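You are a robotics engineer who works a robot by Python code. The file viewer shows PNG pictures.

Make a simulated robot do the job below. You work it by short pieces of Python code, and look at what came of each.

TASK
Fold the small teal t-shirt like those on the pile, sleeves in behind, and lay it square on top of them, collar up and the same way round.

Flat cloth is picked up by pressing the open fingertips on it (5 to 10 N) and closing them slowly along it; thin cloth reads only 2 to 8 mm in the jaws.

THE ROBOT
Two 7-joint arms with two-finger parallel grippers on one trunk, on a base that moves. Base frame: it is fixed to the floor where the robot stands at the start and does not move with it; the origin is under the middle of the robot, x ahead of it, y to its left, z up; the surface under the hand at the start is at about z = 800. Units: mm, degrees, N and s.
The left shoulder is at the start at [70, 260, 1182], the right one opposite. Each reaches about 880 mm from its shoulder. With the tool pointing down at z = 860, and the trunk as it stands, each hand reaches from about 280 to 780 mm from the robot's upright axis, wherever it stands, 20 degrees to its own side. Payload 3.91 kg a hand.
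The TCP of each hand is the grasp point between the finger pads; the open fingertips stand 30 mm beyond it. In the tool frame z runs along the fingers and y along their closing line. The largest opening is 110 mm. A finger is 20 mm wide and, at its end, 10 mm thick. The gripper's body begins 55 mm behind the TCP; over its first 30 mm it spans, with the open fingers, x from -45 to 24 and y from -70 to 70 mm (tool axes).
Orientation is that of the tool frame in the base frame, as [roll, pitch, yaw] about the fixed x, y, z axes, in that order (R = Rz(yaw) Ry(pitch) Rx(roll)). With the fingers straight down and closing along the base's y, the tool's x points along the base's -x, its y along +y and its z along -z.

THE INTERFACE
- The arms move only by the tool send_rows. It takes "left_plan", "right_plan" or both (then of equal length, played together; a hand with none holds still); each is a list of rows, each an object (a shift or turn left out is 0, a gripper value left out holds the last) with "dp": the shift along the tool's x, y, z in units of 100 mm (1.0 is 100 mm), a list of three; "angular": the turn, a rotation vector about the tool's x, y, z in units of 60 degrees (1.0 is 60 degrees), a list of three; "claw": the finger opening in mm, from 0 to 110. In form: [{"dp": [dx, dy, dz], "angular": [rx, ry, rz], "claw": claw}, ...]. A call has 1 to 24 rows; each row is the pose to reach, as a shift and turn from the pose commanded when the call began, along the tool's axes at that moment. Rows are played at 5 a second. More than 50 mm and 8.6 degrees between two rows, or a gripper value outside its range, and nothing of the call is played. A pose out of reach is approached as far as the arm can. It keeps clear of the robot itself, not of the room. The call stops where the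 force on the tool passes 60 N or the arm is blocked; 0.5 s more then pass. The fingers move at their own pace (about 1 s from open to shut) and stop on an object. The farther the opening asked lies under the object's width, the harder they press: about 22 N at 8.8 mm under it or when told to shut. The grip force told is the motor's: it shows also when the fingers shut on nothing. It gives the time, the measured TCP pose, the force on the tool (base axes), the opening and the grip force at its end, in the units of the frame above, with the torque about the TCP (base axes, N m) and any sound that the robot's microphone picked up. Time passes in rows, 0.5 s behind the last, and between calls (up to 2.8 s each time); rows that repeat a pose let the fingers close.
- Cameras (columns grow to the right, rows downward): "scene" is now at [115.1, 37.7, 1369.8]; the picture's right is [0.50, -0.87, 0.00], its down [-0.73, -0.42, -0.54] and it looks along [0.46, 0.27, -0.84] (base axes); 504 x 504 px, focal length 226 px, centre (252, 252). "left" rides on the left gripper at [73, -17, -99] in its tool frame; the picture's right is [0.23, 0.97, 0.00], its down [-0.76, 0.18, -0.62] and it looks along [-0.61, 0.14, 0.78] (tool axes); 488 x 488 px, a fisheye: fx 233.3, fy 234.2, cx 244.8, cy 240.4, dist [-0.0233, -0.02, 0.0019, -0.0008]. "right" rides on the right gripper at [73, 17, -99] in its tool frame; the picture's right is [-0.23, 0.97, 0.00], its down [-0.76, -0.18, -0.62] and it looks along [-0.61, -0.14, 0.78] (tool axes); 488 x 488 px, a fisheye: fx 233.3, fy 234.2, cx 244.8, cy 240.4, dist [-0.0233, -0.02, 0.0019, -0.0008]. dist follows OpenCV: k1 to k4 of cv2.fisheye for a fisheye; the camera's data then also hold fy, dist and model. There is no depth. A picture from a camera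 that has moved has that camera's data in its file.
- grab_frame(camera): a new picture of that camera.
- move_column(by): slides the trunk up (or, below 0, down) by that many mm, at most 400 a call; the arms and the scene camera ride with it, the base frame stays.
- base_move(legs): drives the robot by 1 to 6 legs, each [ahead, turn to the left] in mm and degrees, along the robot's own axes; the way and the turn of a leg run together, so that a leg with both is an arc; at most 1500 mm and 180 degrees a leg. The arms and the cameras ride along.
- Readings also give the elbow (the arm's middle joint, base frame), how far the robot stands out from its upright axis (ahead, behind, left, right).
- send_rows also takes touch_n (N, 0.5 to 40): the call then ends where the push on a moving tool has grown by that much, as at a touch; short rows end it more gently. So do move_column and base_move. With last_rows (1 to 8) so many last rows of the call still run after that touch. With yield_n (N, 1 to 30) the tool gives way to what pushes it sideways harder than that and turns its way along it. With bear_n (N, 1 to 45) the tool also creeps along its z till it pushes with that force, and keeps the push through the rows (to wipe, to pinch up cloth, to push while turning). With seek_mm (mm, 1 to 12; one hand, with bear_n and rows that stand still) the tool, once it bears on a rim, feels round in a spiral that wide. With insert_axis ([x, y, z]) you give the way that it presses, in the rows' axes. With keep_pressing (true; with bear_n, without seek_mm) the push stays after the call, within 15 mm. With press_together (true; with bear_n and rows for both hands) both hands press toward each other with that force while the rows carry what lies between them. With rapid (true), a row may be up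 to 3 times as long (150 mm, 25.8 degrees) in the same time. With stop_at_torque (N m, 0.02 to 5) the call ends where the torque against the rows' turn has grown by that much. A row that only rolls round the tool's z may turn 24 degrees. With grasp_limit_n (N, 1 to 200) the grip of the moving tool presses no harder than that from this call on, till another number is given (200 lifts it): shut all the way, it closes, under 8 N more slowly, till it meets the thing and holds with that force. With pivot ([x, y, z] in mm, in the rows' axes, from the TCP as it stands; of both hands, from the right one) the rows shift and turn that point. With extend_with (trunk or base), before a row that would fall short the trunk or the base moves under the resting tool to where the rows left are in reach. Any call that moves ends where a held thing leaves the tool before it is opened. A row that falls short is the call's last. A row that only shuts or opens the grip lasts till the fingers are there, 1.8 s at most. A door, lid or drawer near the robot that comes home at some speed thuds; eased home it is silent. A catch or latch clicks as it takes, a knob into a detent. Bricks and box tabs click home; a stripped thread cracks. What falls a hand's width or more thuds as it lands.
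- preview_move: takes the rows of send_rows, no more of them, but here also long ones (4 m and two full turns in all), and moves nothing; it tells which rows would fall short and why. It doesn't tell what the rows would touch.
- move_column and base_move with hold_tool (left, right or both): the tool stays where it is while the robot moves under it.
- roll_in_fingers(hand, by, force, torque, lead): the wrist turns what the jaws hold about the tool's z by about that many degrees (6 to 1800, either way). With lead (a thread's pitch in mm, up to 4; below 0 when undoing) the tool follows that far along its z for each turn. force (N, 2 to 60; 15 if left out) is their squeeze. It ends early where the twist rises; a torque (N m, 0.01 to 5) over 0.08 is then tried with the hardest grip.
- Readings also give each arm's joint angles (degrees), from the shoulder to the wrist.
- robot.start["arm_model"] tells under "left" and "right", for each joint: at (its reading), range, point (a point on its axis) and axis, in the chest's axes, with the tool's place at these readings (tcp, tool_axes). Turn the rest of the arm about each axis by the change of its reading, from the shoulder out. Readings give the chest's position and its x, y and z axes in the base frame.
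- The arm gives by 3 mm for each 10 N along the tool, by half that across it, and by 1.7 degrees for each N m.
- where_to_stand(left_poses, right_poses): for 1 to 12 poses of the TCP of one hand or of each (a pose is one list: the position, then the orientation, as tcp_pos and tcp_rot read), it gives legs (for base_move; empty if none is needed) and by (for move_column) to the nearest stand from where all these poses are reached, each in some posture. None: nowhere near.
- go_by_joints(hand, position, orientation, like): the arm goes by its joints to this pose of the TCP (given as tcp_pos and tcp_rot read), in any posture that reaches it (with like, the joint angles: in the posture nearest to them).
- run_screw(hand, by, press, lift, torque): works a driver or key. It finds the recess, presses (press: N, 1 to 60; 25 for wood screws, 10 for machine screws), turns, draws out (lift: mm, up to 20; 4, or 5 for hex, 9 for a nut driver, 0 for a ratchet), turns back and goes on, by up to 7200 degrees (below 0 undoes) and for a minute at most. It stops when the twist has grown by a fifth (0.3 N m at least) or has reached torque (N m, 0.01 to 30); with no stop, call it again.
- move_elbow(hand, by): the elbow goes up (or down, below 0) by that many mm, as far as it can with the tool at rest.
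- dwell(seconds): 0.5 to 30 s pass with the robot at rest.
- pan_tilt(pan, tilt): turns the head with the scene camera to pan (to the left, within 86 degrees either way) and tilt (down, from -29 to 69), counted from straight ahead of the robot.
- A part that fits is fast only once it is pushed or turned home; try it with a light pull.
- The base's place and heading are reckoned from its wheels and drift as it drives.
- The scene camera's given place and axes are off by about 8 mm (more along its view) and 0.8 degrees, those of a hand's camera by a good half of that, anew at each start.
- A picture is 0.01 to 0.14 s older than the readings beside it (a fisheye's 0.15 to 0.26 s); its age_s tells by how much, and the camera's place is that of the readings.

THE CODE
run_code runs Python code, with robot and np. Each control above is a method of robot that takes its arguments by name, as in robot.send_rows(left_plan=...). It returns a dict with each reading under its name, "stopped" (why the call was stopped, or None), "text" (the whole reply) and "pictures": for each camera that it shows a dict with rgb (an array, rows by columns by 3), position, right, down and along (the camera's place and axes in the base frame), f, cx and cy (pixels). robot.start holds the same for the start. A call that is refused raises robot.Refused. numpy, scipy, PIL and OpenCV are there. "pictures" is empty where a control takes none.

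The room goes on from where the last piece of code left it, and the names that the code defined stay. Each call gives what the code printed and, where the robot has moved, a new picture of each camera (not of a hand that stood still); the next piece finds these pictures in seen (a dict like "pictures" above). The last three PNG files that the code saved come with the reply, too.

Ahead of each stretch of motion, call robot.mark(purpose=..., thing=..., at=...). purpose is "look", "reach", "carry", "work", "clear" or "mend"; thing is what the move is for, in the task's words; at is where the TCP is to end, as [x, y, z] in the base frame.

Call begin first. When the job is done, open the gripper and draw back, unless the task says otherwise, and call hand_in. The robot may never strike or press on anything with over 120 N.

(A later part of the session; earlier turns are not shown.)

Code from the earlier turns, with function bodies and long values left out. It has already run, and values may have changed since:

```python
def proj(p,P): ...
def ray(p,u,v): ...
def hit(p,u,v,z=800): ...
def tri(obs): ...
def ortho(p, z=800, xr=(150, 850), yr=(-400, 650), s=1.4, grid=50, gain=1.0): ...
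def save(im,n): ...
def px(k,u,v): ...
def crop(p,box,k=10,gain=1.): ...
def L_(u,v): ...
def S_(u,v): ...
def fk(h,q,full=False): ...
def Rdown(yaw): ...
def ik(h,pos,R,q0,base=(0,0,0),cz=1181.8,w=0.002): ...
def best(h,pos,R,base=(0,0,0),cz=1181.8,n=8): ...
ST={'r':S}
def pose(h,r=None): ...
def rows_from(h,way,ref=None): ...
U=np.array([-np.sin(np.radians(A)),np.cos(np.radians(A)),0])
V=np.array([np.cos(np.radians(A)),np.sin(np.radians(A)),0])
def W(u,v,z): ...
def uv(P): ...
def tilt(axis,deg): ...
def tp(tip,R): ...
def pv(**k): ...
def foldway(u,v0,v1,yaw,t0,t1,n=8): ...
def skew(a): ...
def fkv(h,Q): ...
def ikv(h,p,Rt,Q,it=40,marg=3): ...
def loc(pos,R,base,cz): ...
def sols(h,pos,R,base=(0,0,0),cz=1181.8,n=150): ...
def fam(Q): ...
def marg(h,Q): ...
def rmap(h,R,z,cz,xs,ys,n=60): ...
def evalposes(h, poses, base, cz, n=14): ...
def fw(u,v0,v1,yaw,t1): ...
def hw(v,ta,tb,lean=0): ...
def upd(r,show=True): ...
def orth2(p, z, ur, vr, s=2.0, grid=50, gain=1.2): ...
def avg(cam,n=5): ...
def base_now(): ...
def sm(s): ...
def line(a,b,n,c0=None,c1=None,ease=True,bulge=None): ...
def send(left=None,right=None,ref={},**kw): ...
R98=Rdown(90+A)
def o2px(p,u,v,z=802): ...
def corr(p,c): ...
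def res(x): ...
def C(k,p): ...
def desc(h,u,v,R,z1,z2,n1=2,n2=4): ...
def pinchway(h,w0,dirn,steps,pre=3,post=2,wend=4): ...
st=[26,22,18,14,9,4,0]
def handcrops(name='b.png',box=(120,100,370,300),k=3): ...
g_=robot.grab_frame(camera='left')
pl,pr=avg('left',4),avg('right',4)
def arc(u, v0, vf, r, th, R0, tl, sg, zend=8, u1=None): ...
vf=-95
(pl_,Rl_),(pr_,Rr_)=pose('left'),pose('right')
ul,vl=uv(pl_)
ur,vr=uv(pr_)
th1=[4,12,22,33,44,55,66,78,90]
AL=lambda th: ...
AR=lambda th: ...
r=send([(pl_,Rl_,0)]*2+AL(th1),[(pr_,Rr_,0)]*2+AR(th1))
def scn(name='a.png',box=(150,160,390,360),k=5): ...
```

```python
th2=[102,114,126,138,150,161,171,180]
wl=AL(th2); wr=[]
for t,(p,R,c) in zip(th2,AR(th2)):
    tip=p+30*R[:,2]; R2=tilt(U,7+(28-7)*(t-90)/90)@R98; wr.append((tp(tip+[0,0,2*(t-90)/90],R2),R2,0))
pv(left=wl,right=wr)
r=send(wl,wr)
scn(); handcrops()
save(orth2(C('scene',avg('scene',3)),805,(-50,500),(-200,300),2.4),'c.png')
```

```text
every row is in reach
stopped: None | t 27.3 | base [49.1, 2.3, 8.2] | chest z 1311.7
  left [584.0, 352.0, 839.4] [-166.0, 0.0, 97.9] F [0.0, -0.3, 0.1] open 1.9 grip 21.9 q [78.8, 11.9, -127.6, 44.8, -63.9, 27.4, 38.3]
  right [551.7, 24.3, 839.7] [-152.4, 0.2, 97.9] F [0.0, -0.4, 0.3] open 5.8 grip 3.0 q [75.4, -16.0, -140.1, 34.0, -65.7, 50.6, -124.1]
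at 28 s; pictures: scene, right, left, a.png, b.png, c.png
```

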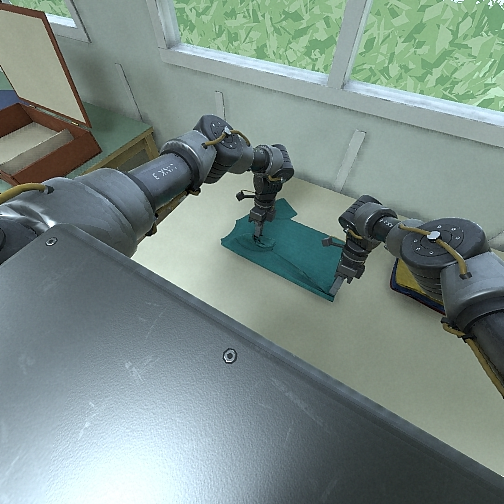

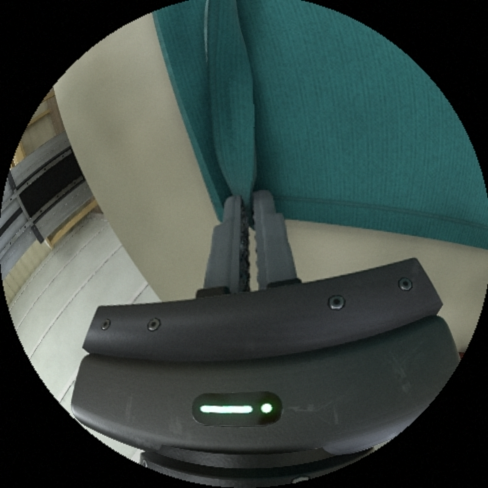

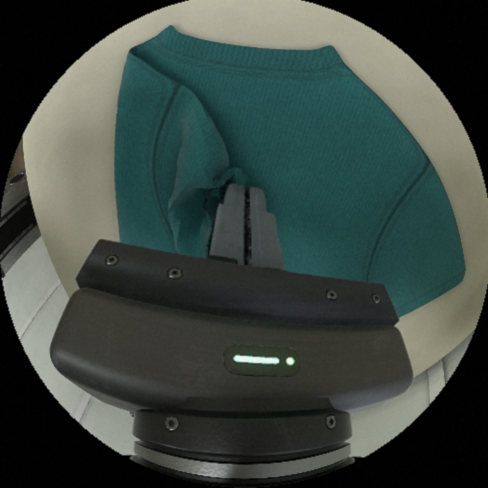

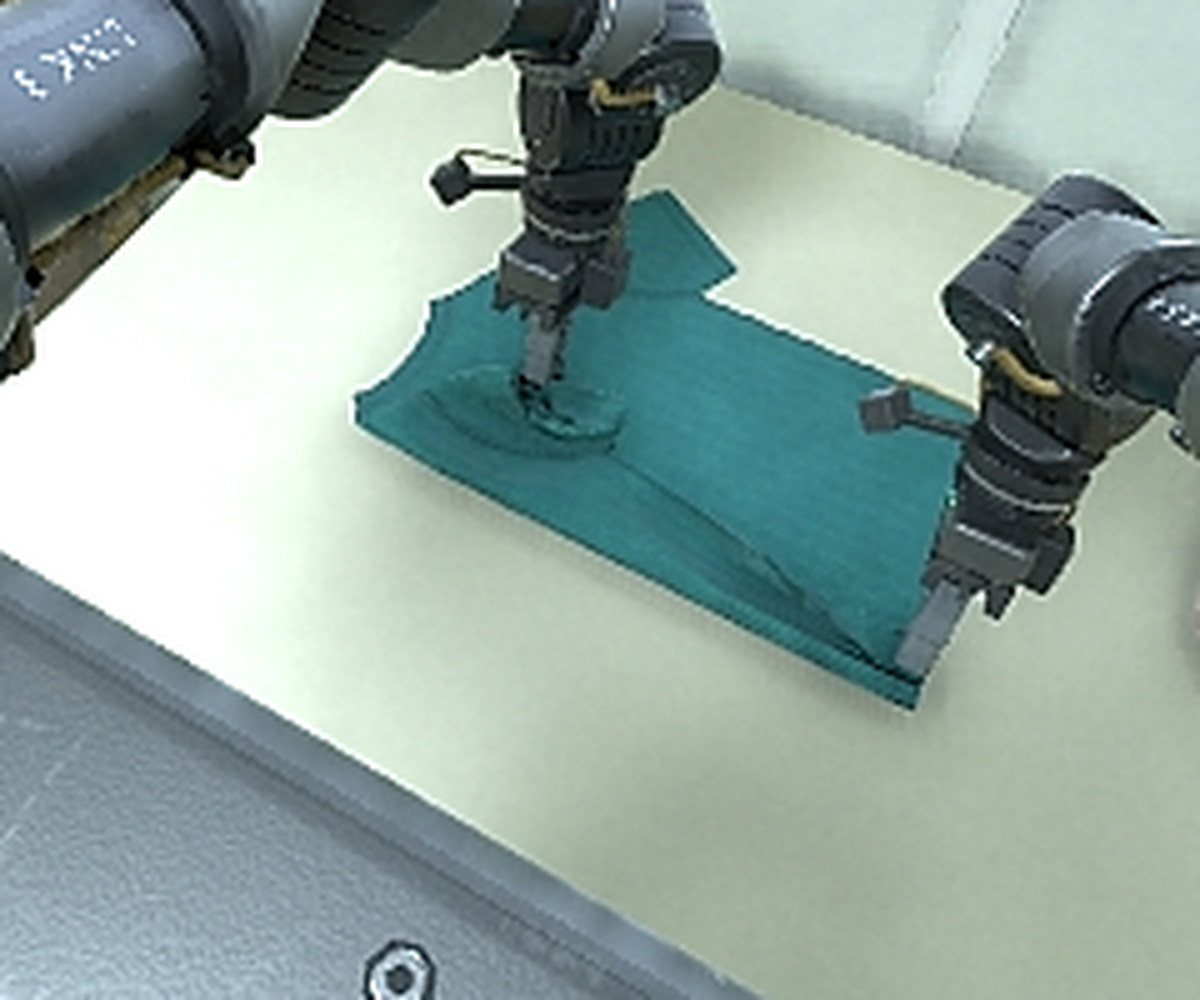

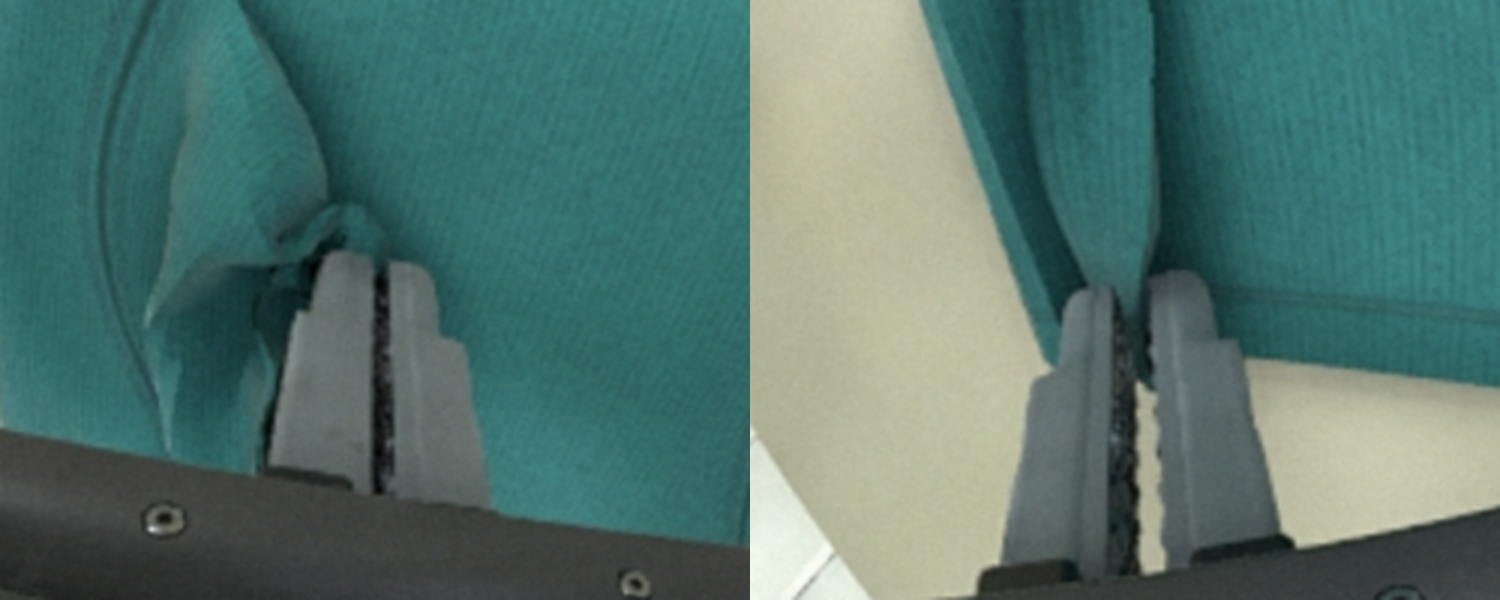

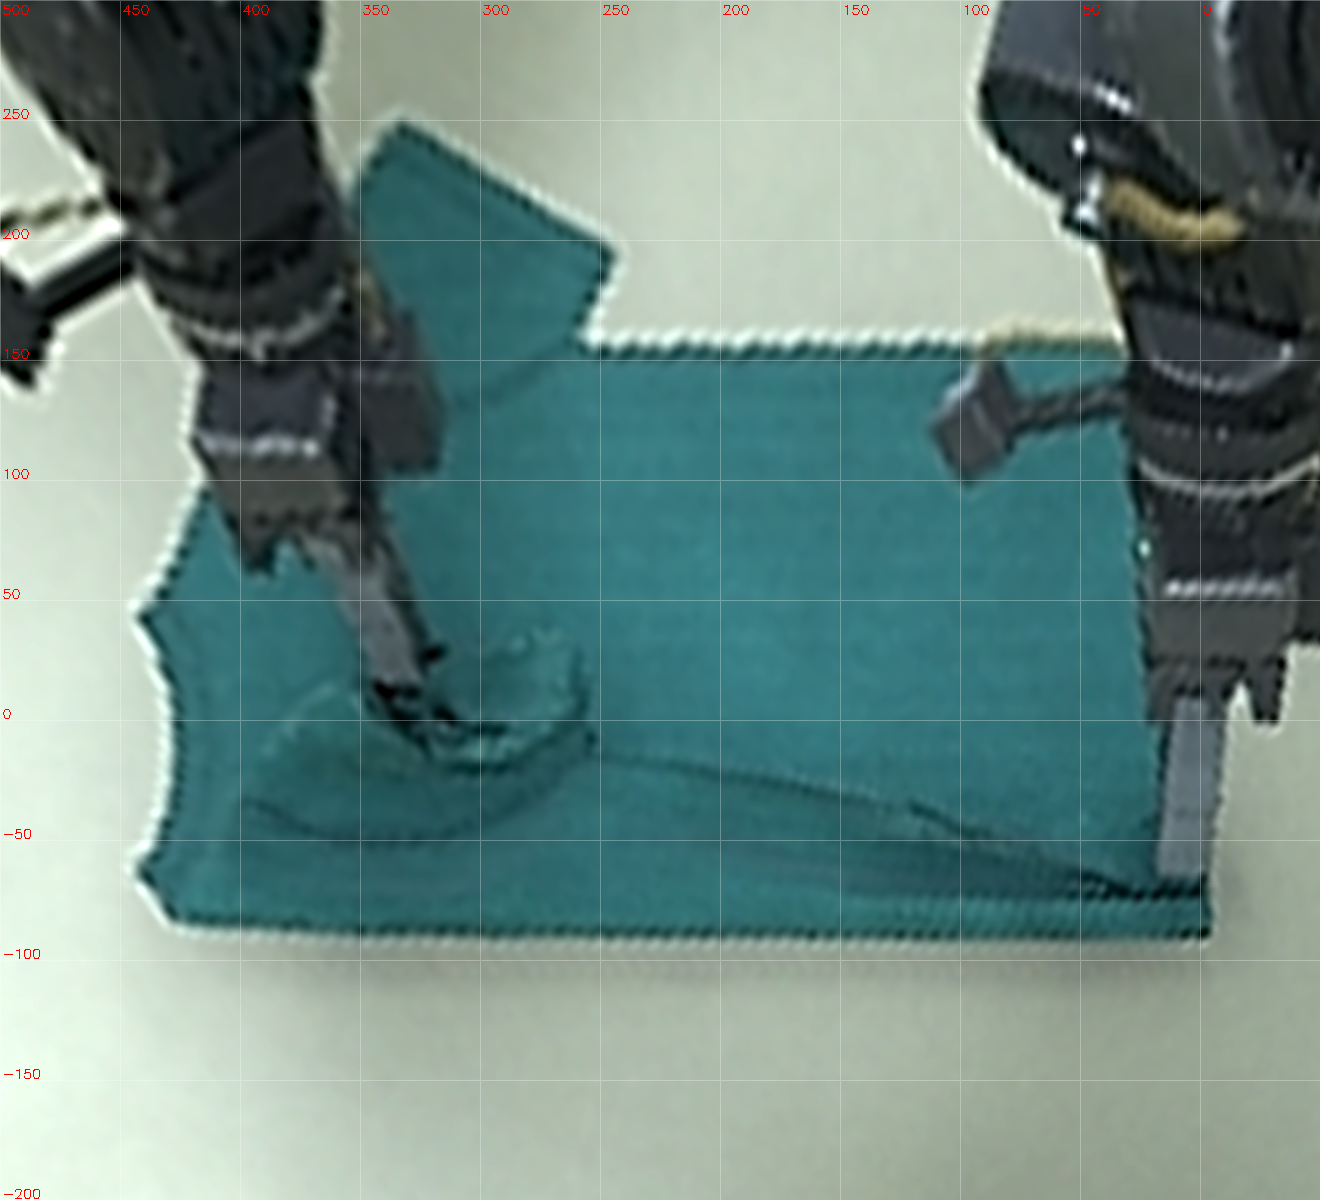

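```python
pl,pr=avg('left',3),avg('right',3)
save(np.hstack([orth2(C('left',pl),802,(250,480),(-130,130),3.3,25,1.6),orth2(C('right',pr),802,(-50,180),(-130,130),3.3,25,1.6)]),'a.png')
```

```text
at 30 s; pictures: a.png
```

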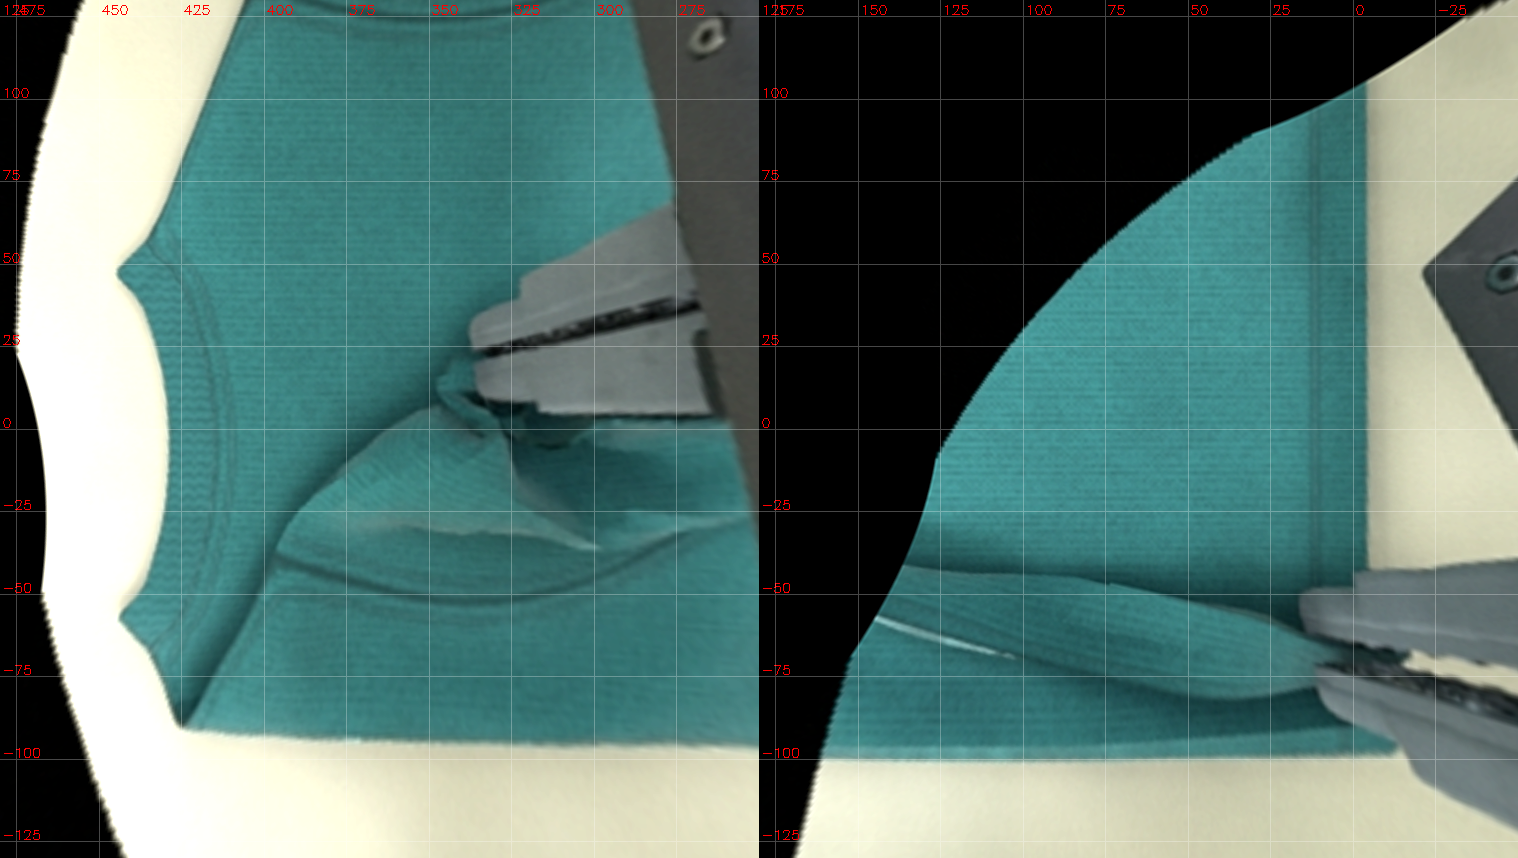

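```python
def tip_of(h):
    p,R=pose(h); return p+30*R[:,2]
def release(h,t0,dirn,axis,R0,dist,zend,w=26,wend=30):
    t=tip_of(h); p,R=pose(h); out=[(p+[0,0,1],R,w)]*3
    for f,dz,ft in [(.12,2,.9),(.27,3,.75),(.43,4,.55),(.6,8,.38),(.76,20,.22),(.9,.65*zend,.08),(1,zend,0)]:
        Rr=tilt(axis,t0*ft)@R0; out.append((tp(t+np.array(dirn)*dist*f+[0,0,dz],Rr),Rr,w if f<.7 else wend))
    return out
wl=release('left',14,V,U,R98,58,50); wr=release('right',28,V,U,R98,56,50)
pv(left=wl,right=wr)
robot.mark(purpose='clear',thing='near side of the teal t-shirt',at=wl[-1][0].round().tolist())
r=send(wl,wr)
scn()
pl,pr=avg('left',3),avg('right',3)
save(np.hstack([orth2(C('left',pl),805,(220,480),(-130,130),2.9,25,1.6),orth2(C('right',pr),805,(-40,220),(-130,130),2.9,25,1.6)]),'b.png')
```

```text
every row is in reach
stopped: None | t 32.3 | base [49.1, 2.3, 8.2] | chest z 1310.7
  left [634.6, 359.9, 889.6] [-179.8, 0.0, 97.8] F [-0.1, 0.3, -0.3] open 29.9 grip 0.1 q [85.0, 18.7, -120.7, 57.3, -59.8, 12.7, 43.2]
  right [594.3, 30.2, 893.0] [-179.6, -0.1, 98.0] F [0.1, -0.5, -0.1] open 29.6 grip 0.1 q [84.4, 0.8, -115.3, 71.7, -64.2, 2.7, -107.4]
at 32 s; pictures: scene, right, left, a.png, b.png
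```

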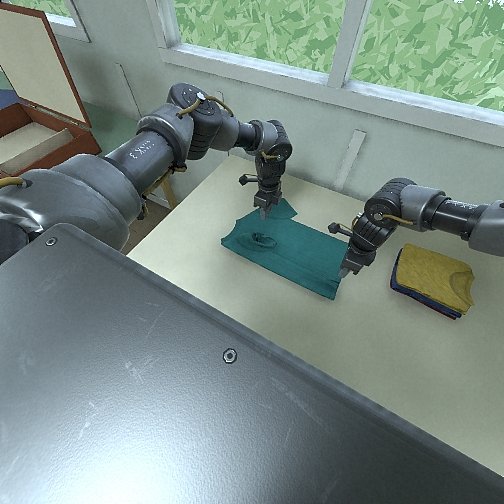

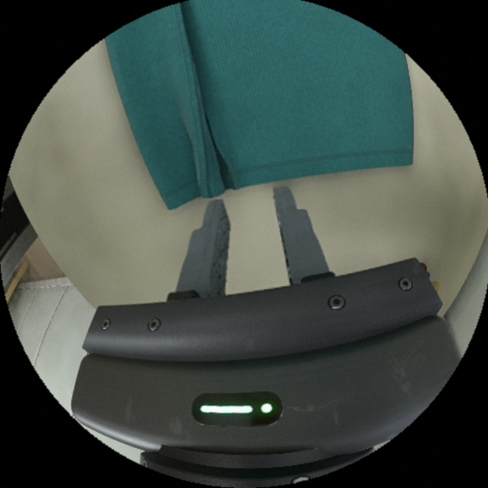

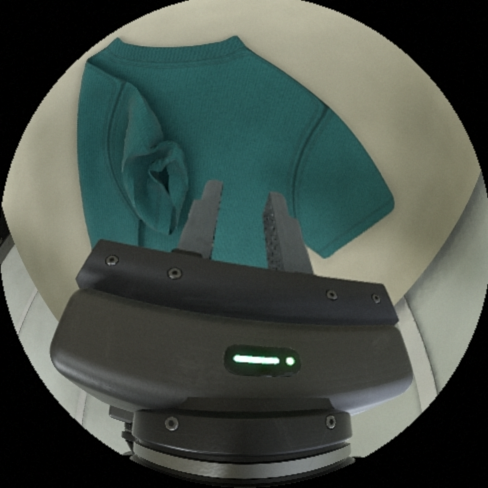

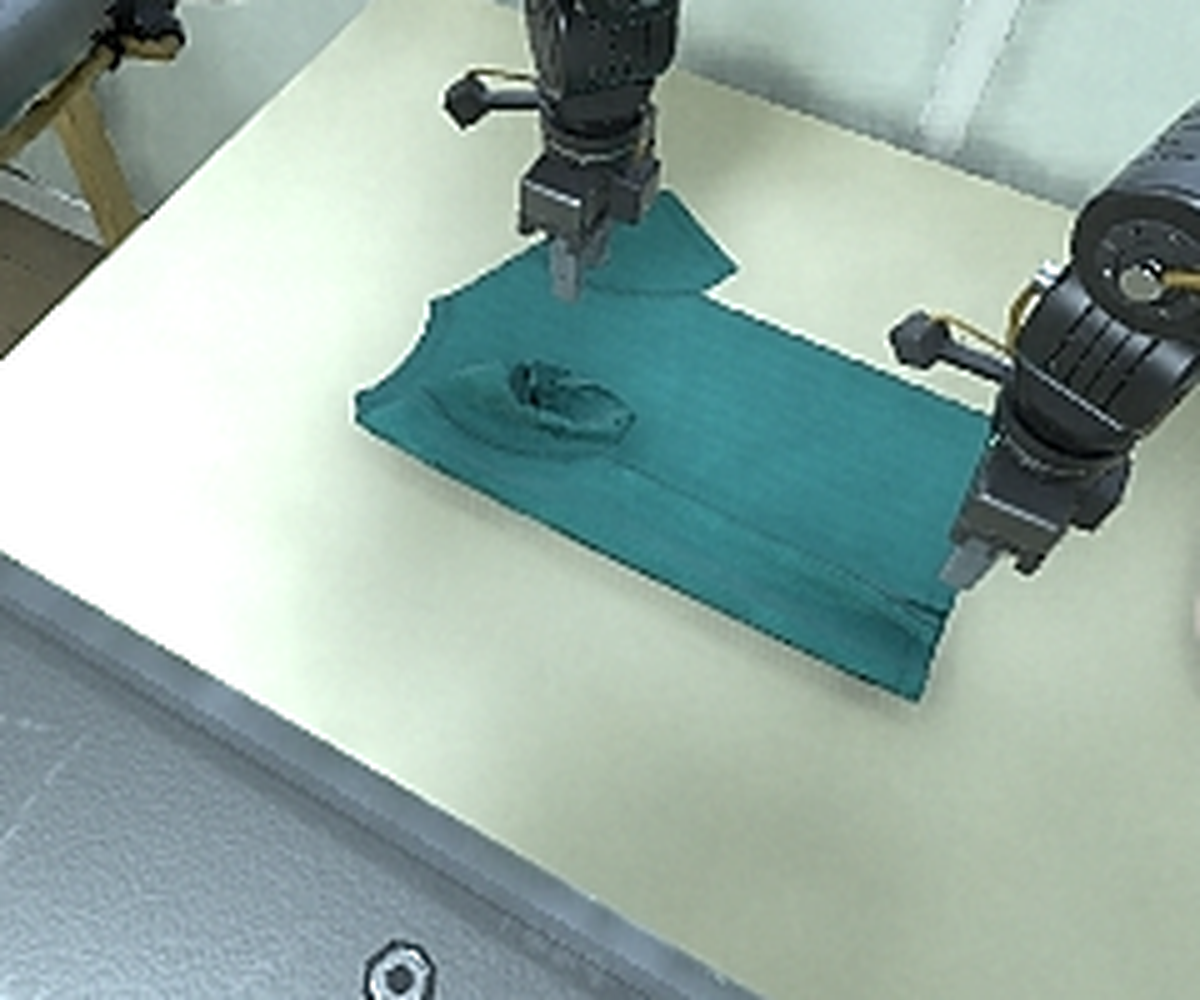

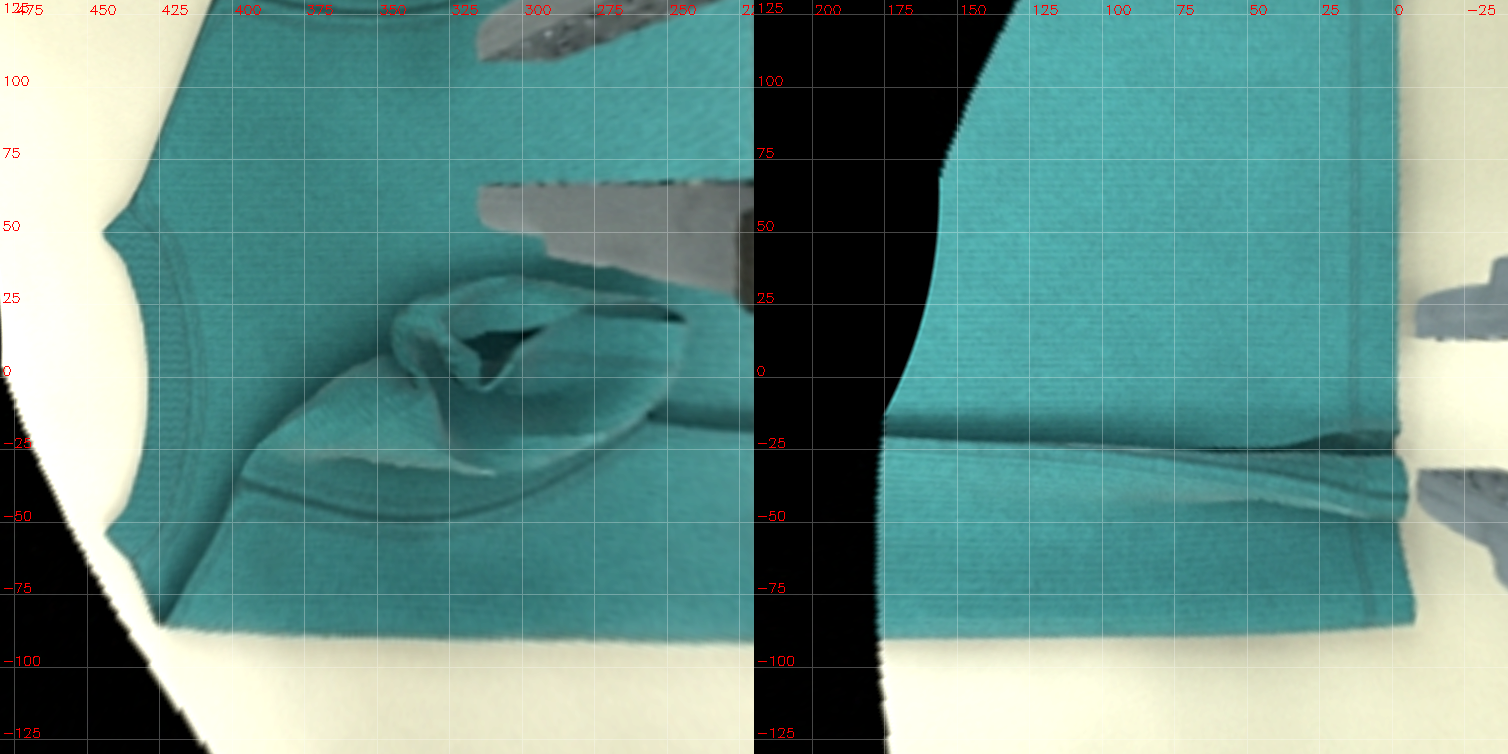

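```python
pl=avg('left',8); ps=avg('scene',8); pr=avg('right',6)
def enh(im,lo=25,hi=150):
    a=np.array(im).astype(float)[...,1]; return np.repeat((np.clip((a-lo)/(hi-lo),0,1)*255).astype(np.uint8)[...,None],3,2)
save(enh(crop(pl,(95,95,225,255),8),20,115),'a.png')
save(enh(crop(ps,(232,220,292,262),22),40,140),'b.png')
print(pl['position'],uv(pl['position']),ps['position'],uv(ps['position']))
```

```text
[607.1 430.6 988.8] [404.59937532  64.32041271] [ 158.    56.5 1498.6] [  95.77613075 -431.9353919 ]
at 32 s; pictures: a.png, b.png
```

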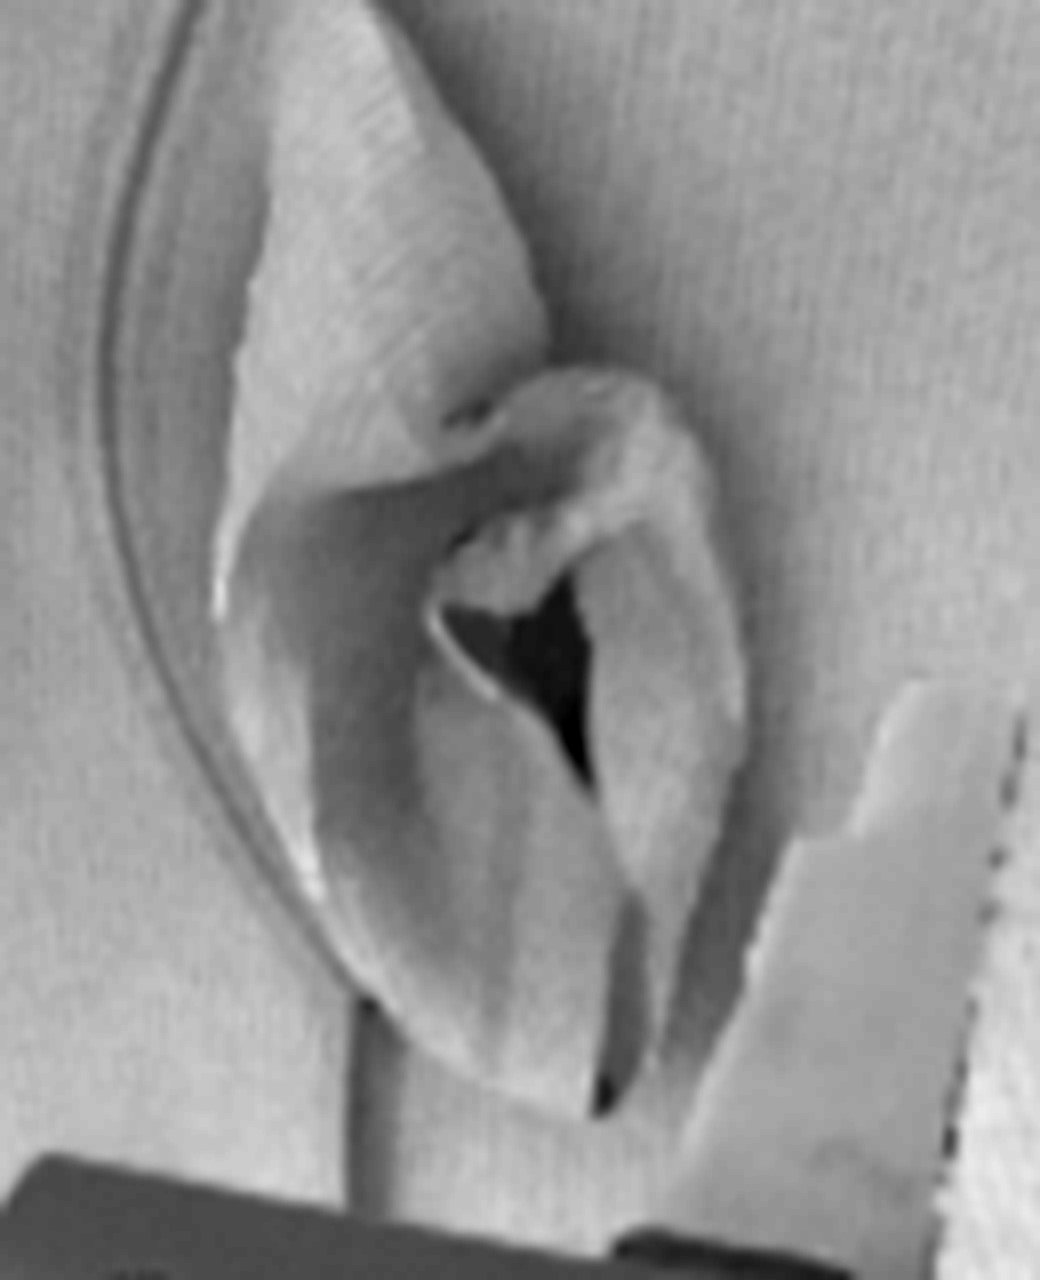

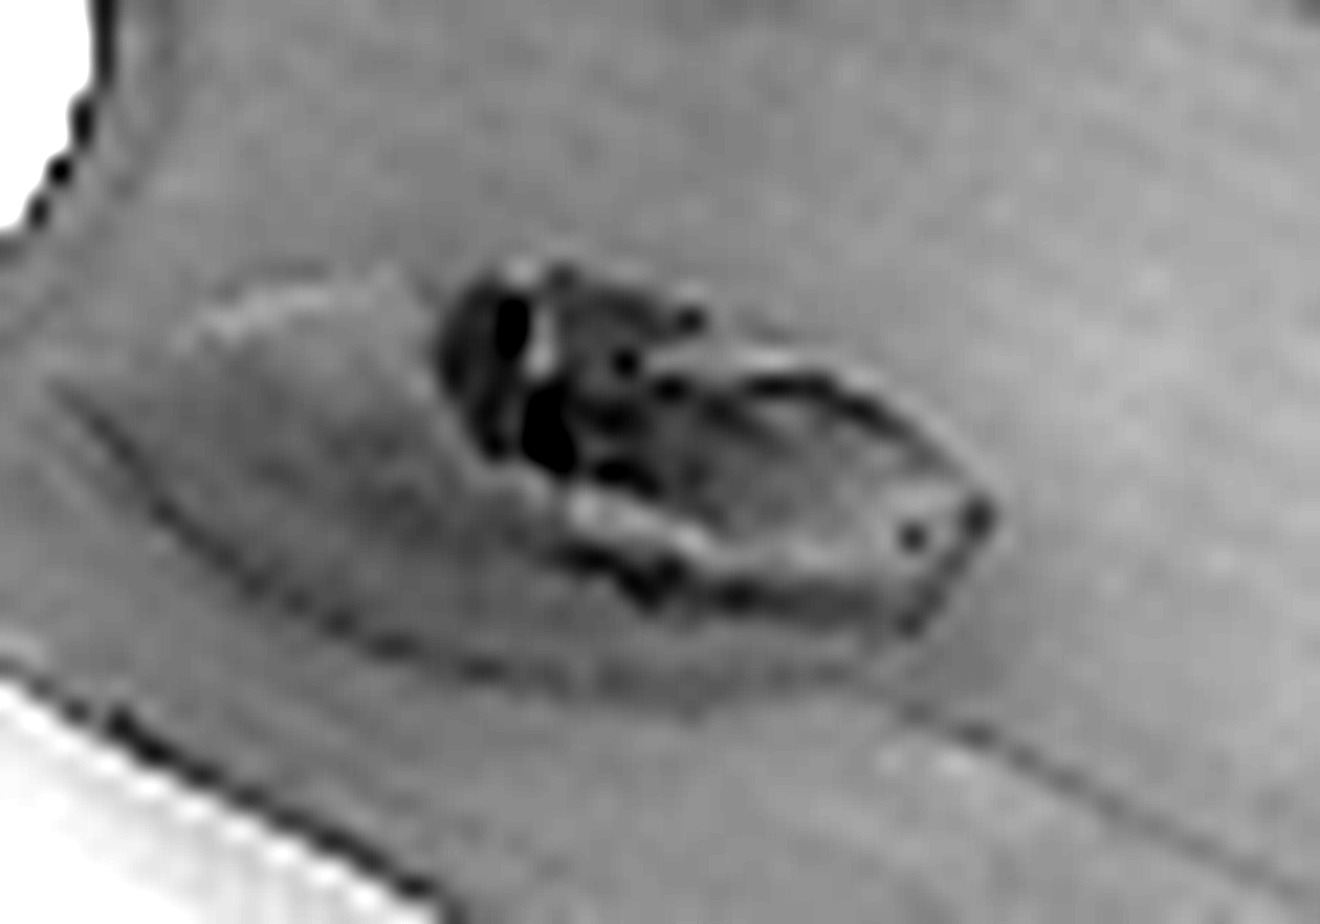

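```python
PLa=pl
robot.mark(purpose='mend',thing='bunched near sleeve of the teal t-shirt',at=W(320,-20,875).round().tolist())
r=send(left=line(pose('left'),(W(320,-20,878),R98),5))
PLb=avg('left',8)
save(enh(crop(PLb,(180,90,350,280),7),20,115),'a.png')
save(np.hstack([orth2(C('left',PLa),815,(230,420),(-100,90),4,25,1.7),orth2(C('left',PLb),815,(230,420),(-100,90),4,25,1.7)]),'b.png')
```

```text
stopped: None | t 33.7 | base [49.1, 2.3, 8.2] | chest z 1310.7
  left [534.6, 334.9, 878.4] [-179.9, 0.0, 97.9] F [0.1, 0.2, -0.2] open 29.9 grip 0.0 q [83.7, 30.1, -115.6, 88.4, -61.2, -4.6, 58.3]
  right [593.9, 30.0, 892.9] [-179.6, -0.1, 98.0] F [0.2, -0.1, 0.4] open 29.6 grip 0.2 q [84.4, 0.8, -115.3, 71.6, -64.1, 2.8, -107.4]
at 34 s; pictures: scene, left, a.png, b.png
```

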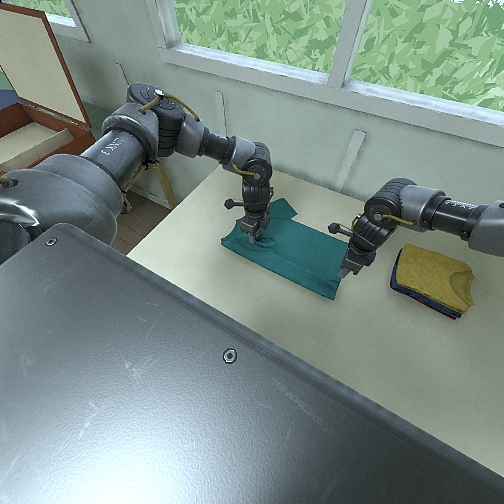

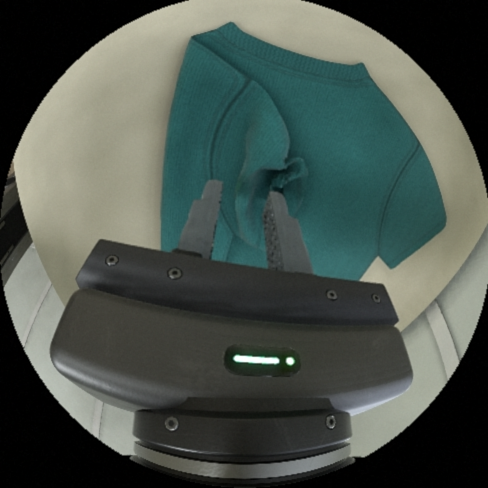

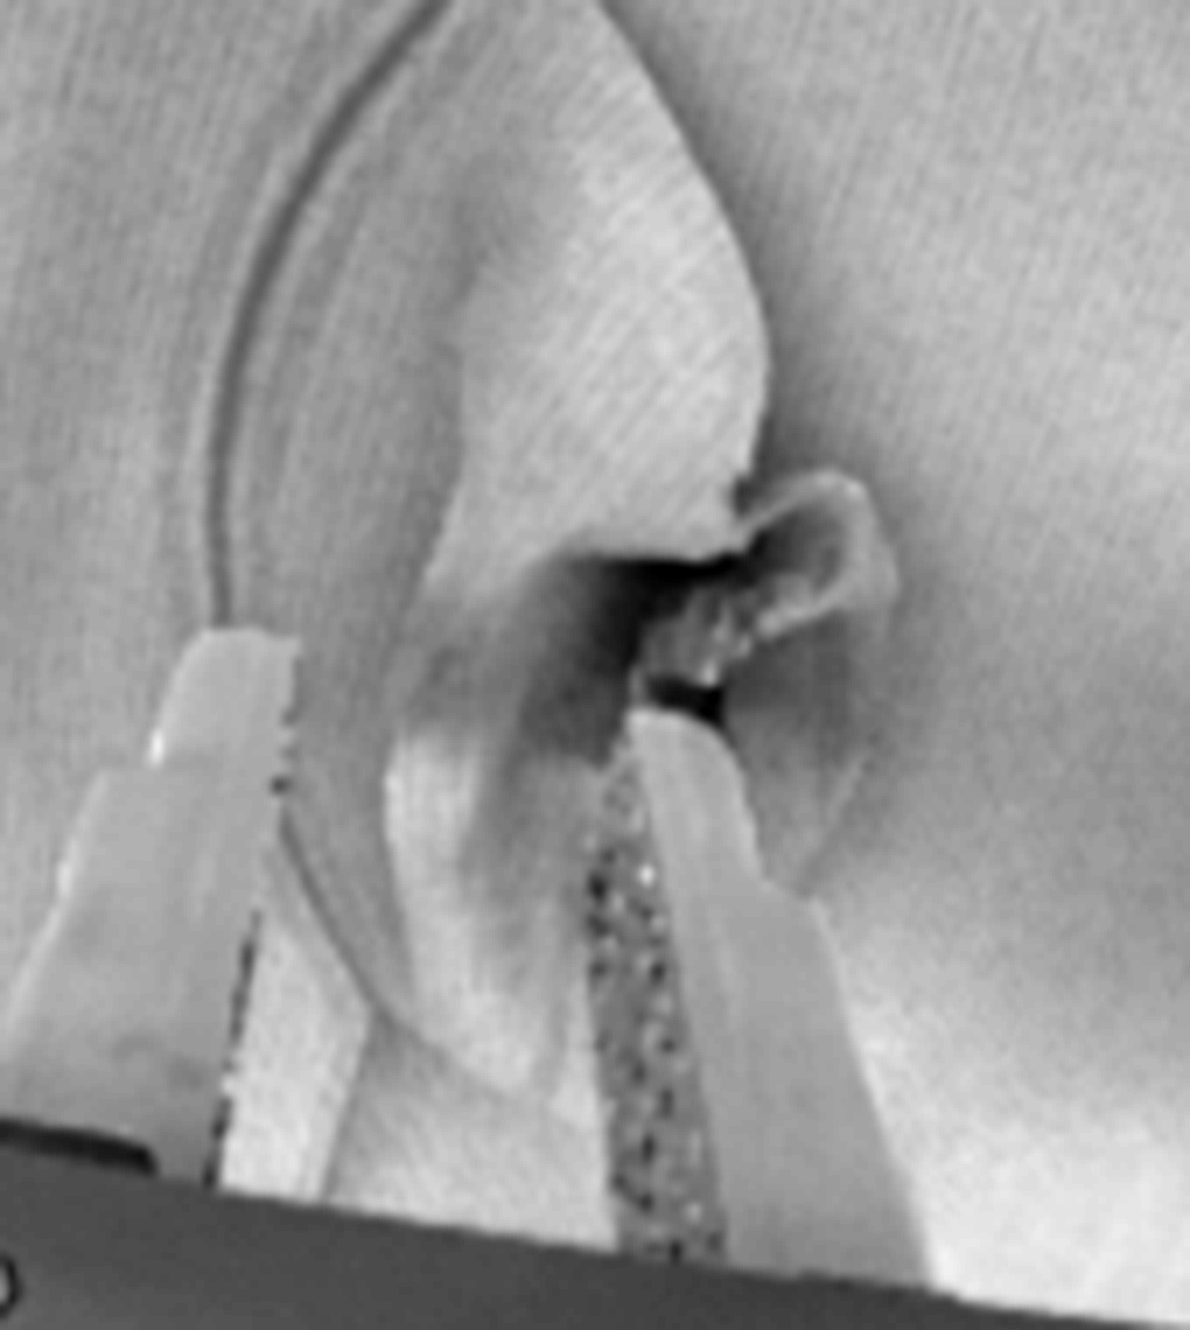

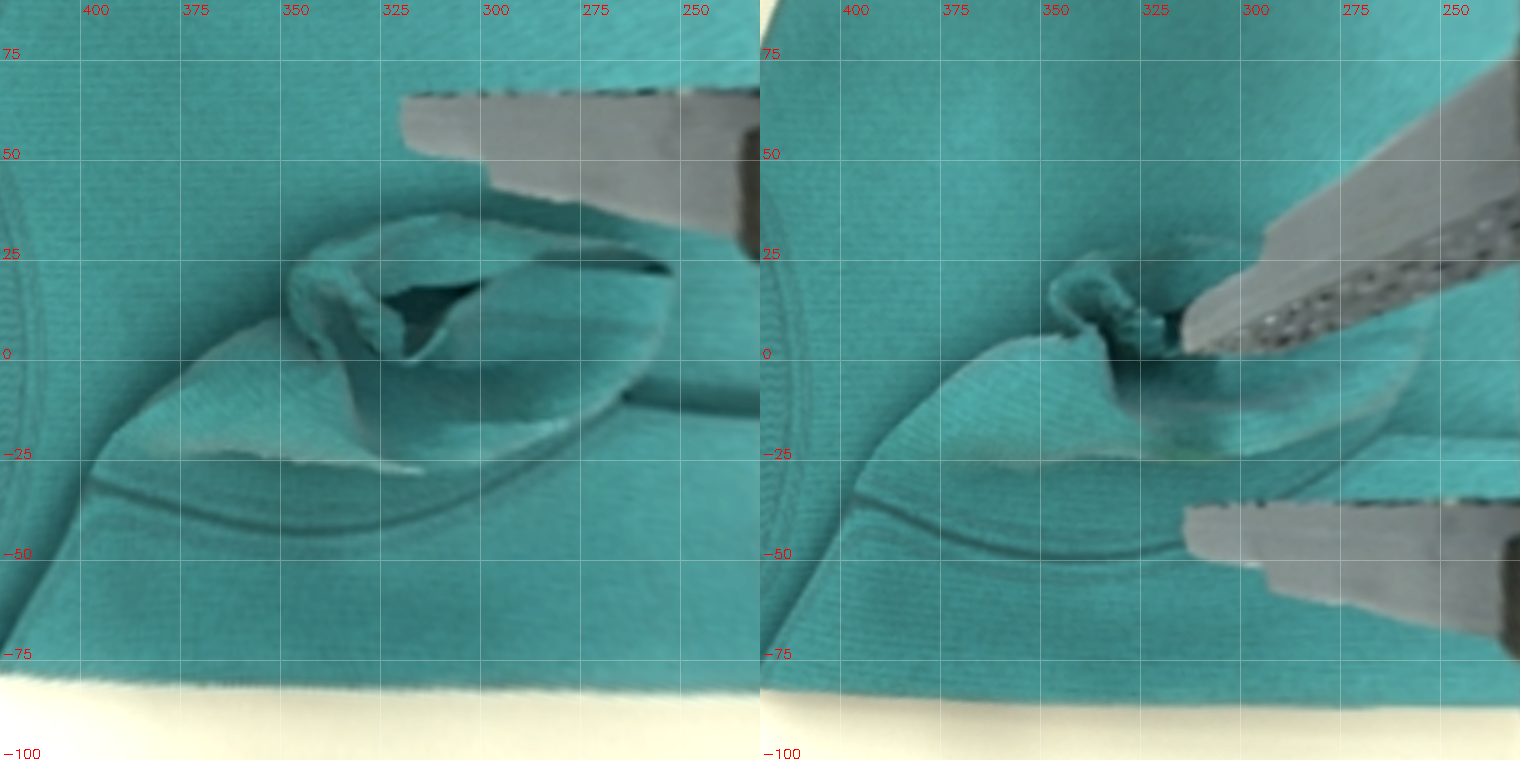

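```python
p0,R0=pose('left')
w=[(W(322,-8,872),R98,36),(W(324,5,862),R98,36),(W(325,9,850),R98,36),(W(325,9,842),R98,36),(W(325,9,842),R98,36)]
for c in (29,22,15,8,0): w.append((W(325,9+(36-max(c,4))/2,842),R98,c))
w+=[w[-1]]*1
r=send(left=w,grasp_limit_n=8)
p=avg('left',4); save(np.array(crop(p,(150,80,350,280),5,1.9)),'a.png')
```

```text
stopped: None | t 36.4 | base [49.1, 2.3, 8.2] | chest z 1310.5
  left [579.4, 346.3, 841.9] [-179.9, -0.2, 97.9] F [0.0, 0.5, 0.0] open 12.2 grip 0.0 q [80.4, 23.8, -118.6, 70.7, -56.7, 1.7, 49.6]
  right [593.9, 30.1, 892.9] [-179.6, -0.1, 98.0] F [-0.1, -0.1, 0.2] open 29.6 grip 0.1 q [84.4, 0.8, -115.3, 71.6, -64.2, 2.8, -107.4]
at 36 s; pictures: scene, left, a.png
```

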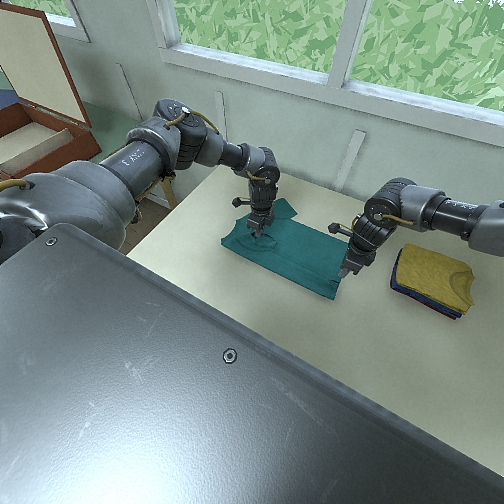

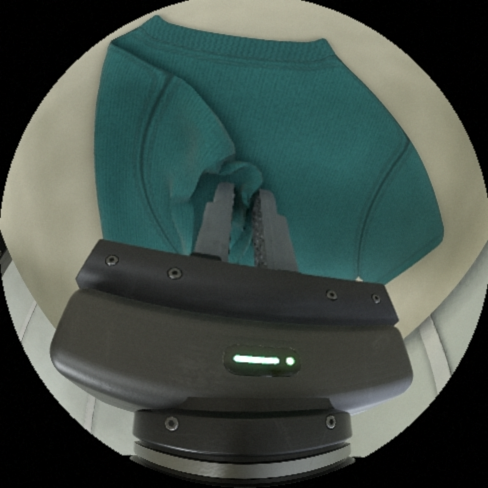

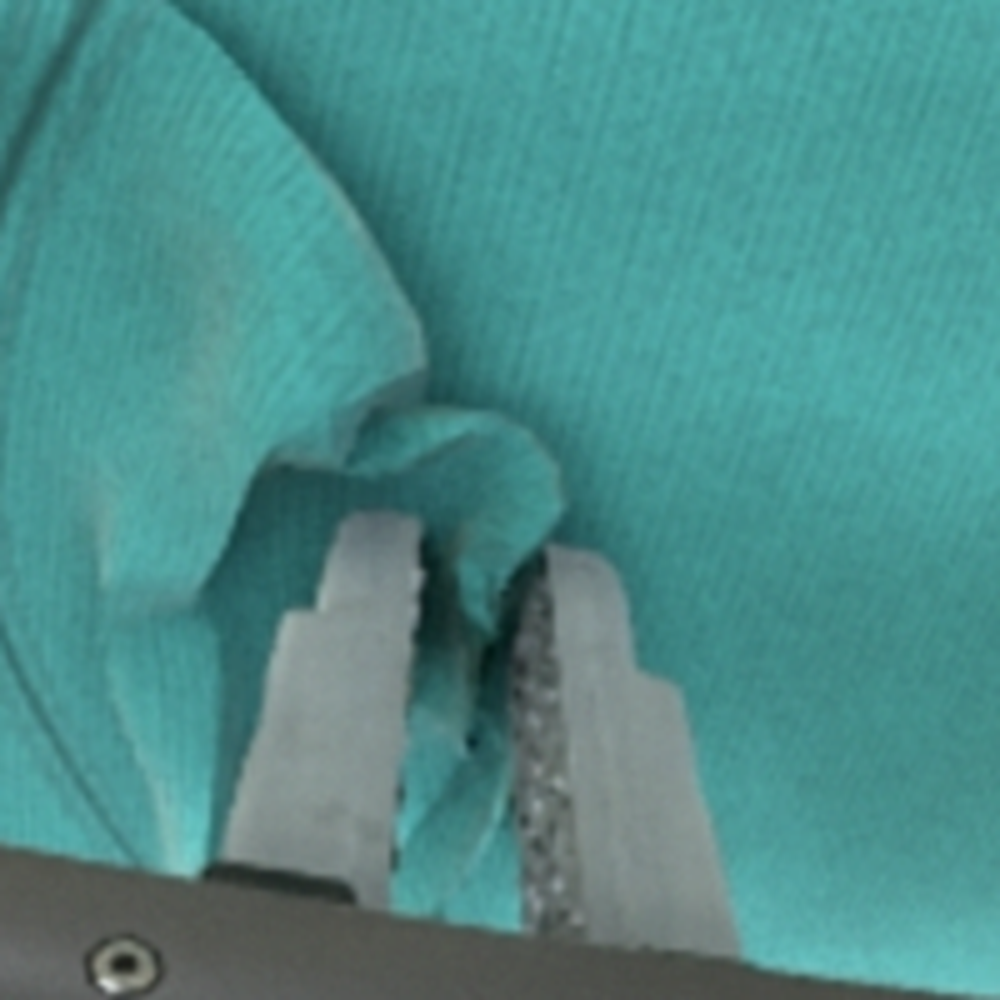

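```python
p0,R0=pose('left')
w=[(p0,R98,0)]*3+[(W(325+2*f,25+30*f,842+4*min(1,2*f)),R98,0) for f in (.2,.45,.7,.9,1)]
r=send(left=w)
p=avg('left',4); save(np.array(crop(p,(110,60,350,280),5,1.9)),'a.png')
save(orth2(C('left',p),805,(230,470),(-110,110),4,25,1.7),'b.png')
```

```text
stopped: None | t 38.4 | base [49.1, 2.3, 8.2] | chest z 1310.5
  left [608.3, 352.4, 845.5] [179.9, 0.2, 97.8] F [-0.2, 0.0, 0.1] open 3.4 grip 9.5 q [80.3, 20.7, -119.0, 61.4, -56.8, 6.7, 45.0]
  right [594.0, 30.0, 892.9] [-179.6, -0.1, 98.0] F [0.0, -0.1, 0.3] open 29.6 grip 0.1 q [84.4, 0.8, -115.3, 71.7, -64.2, 2.8, -107.4]
at 38 s; pictures: scene, left, a.png, b.png
```

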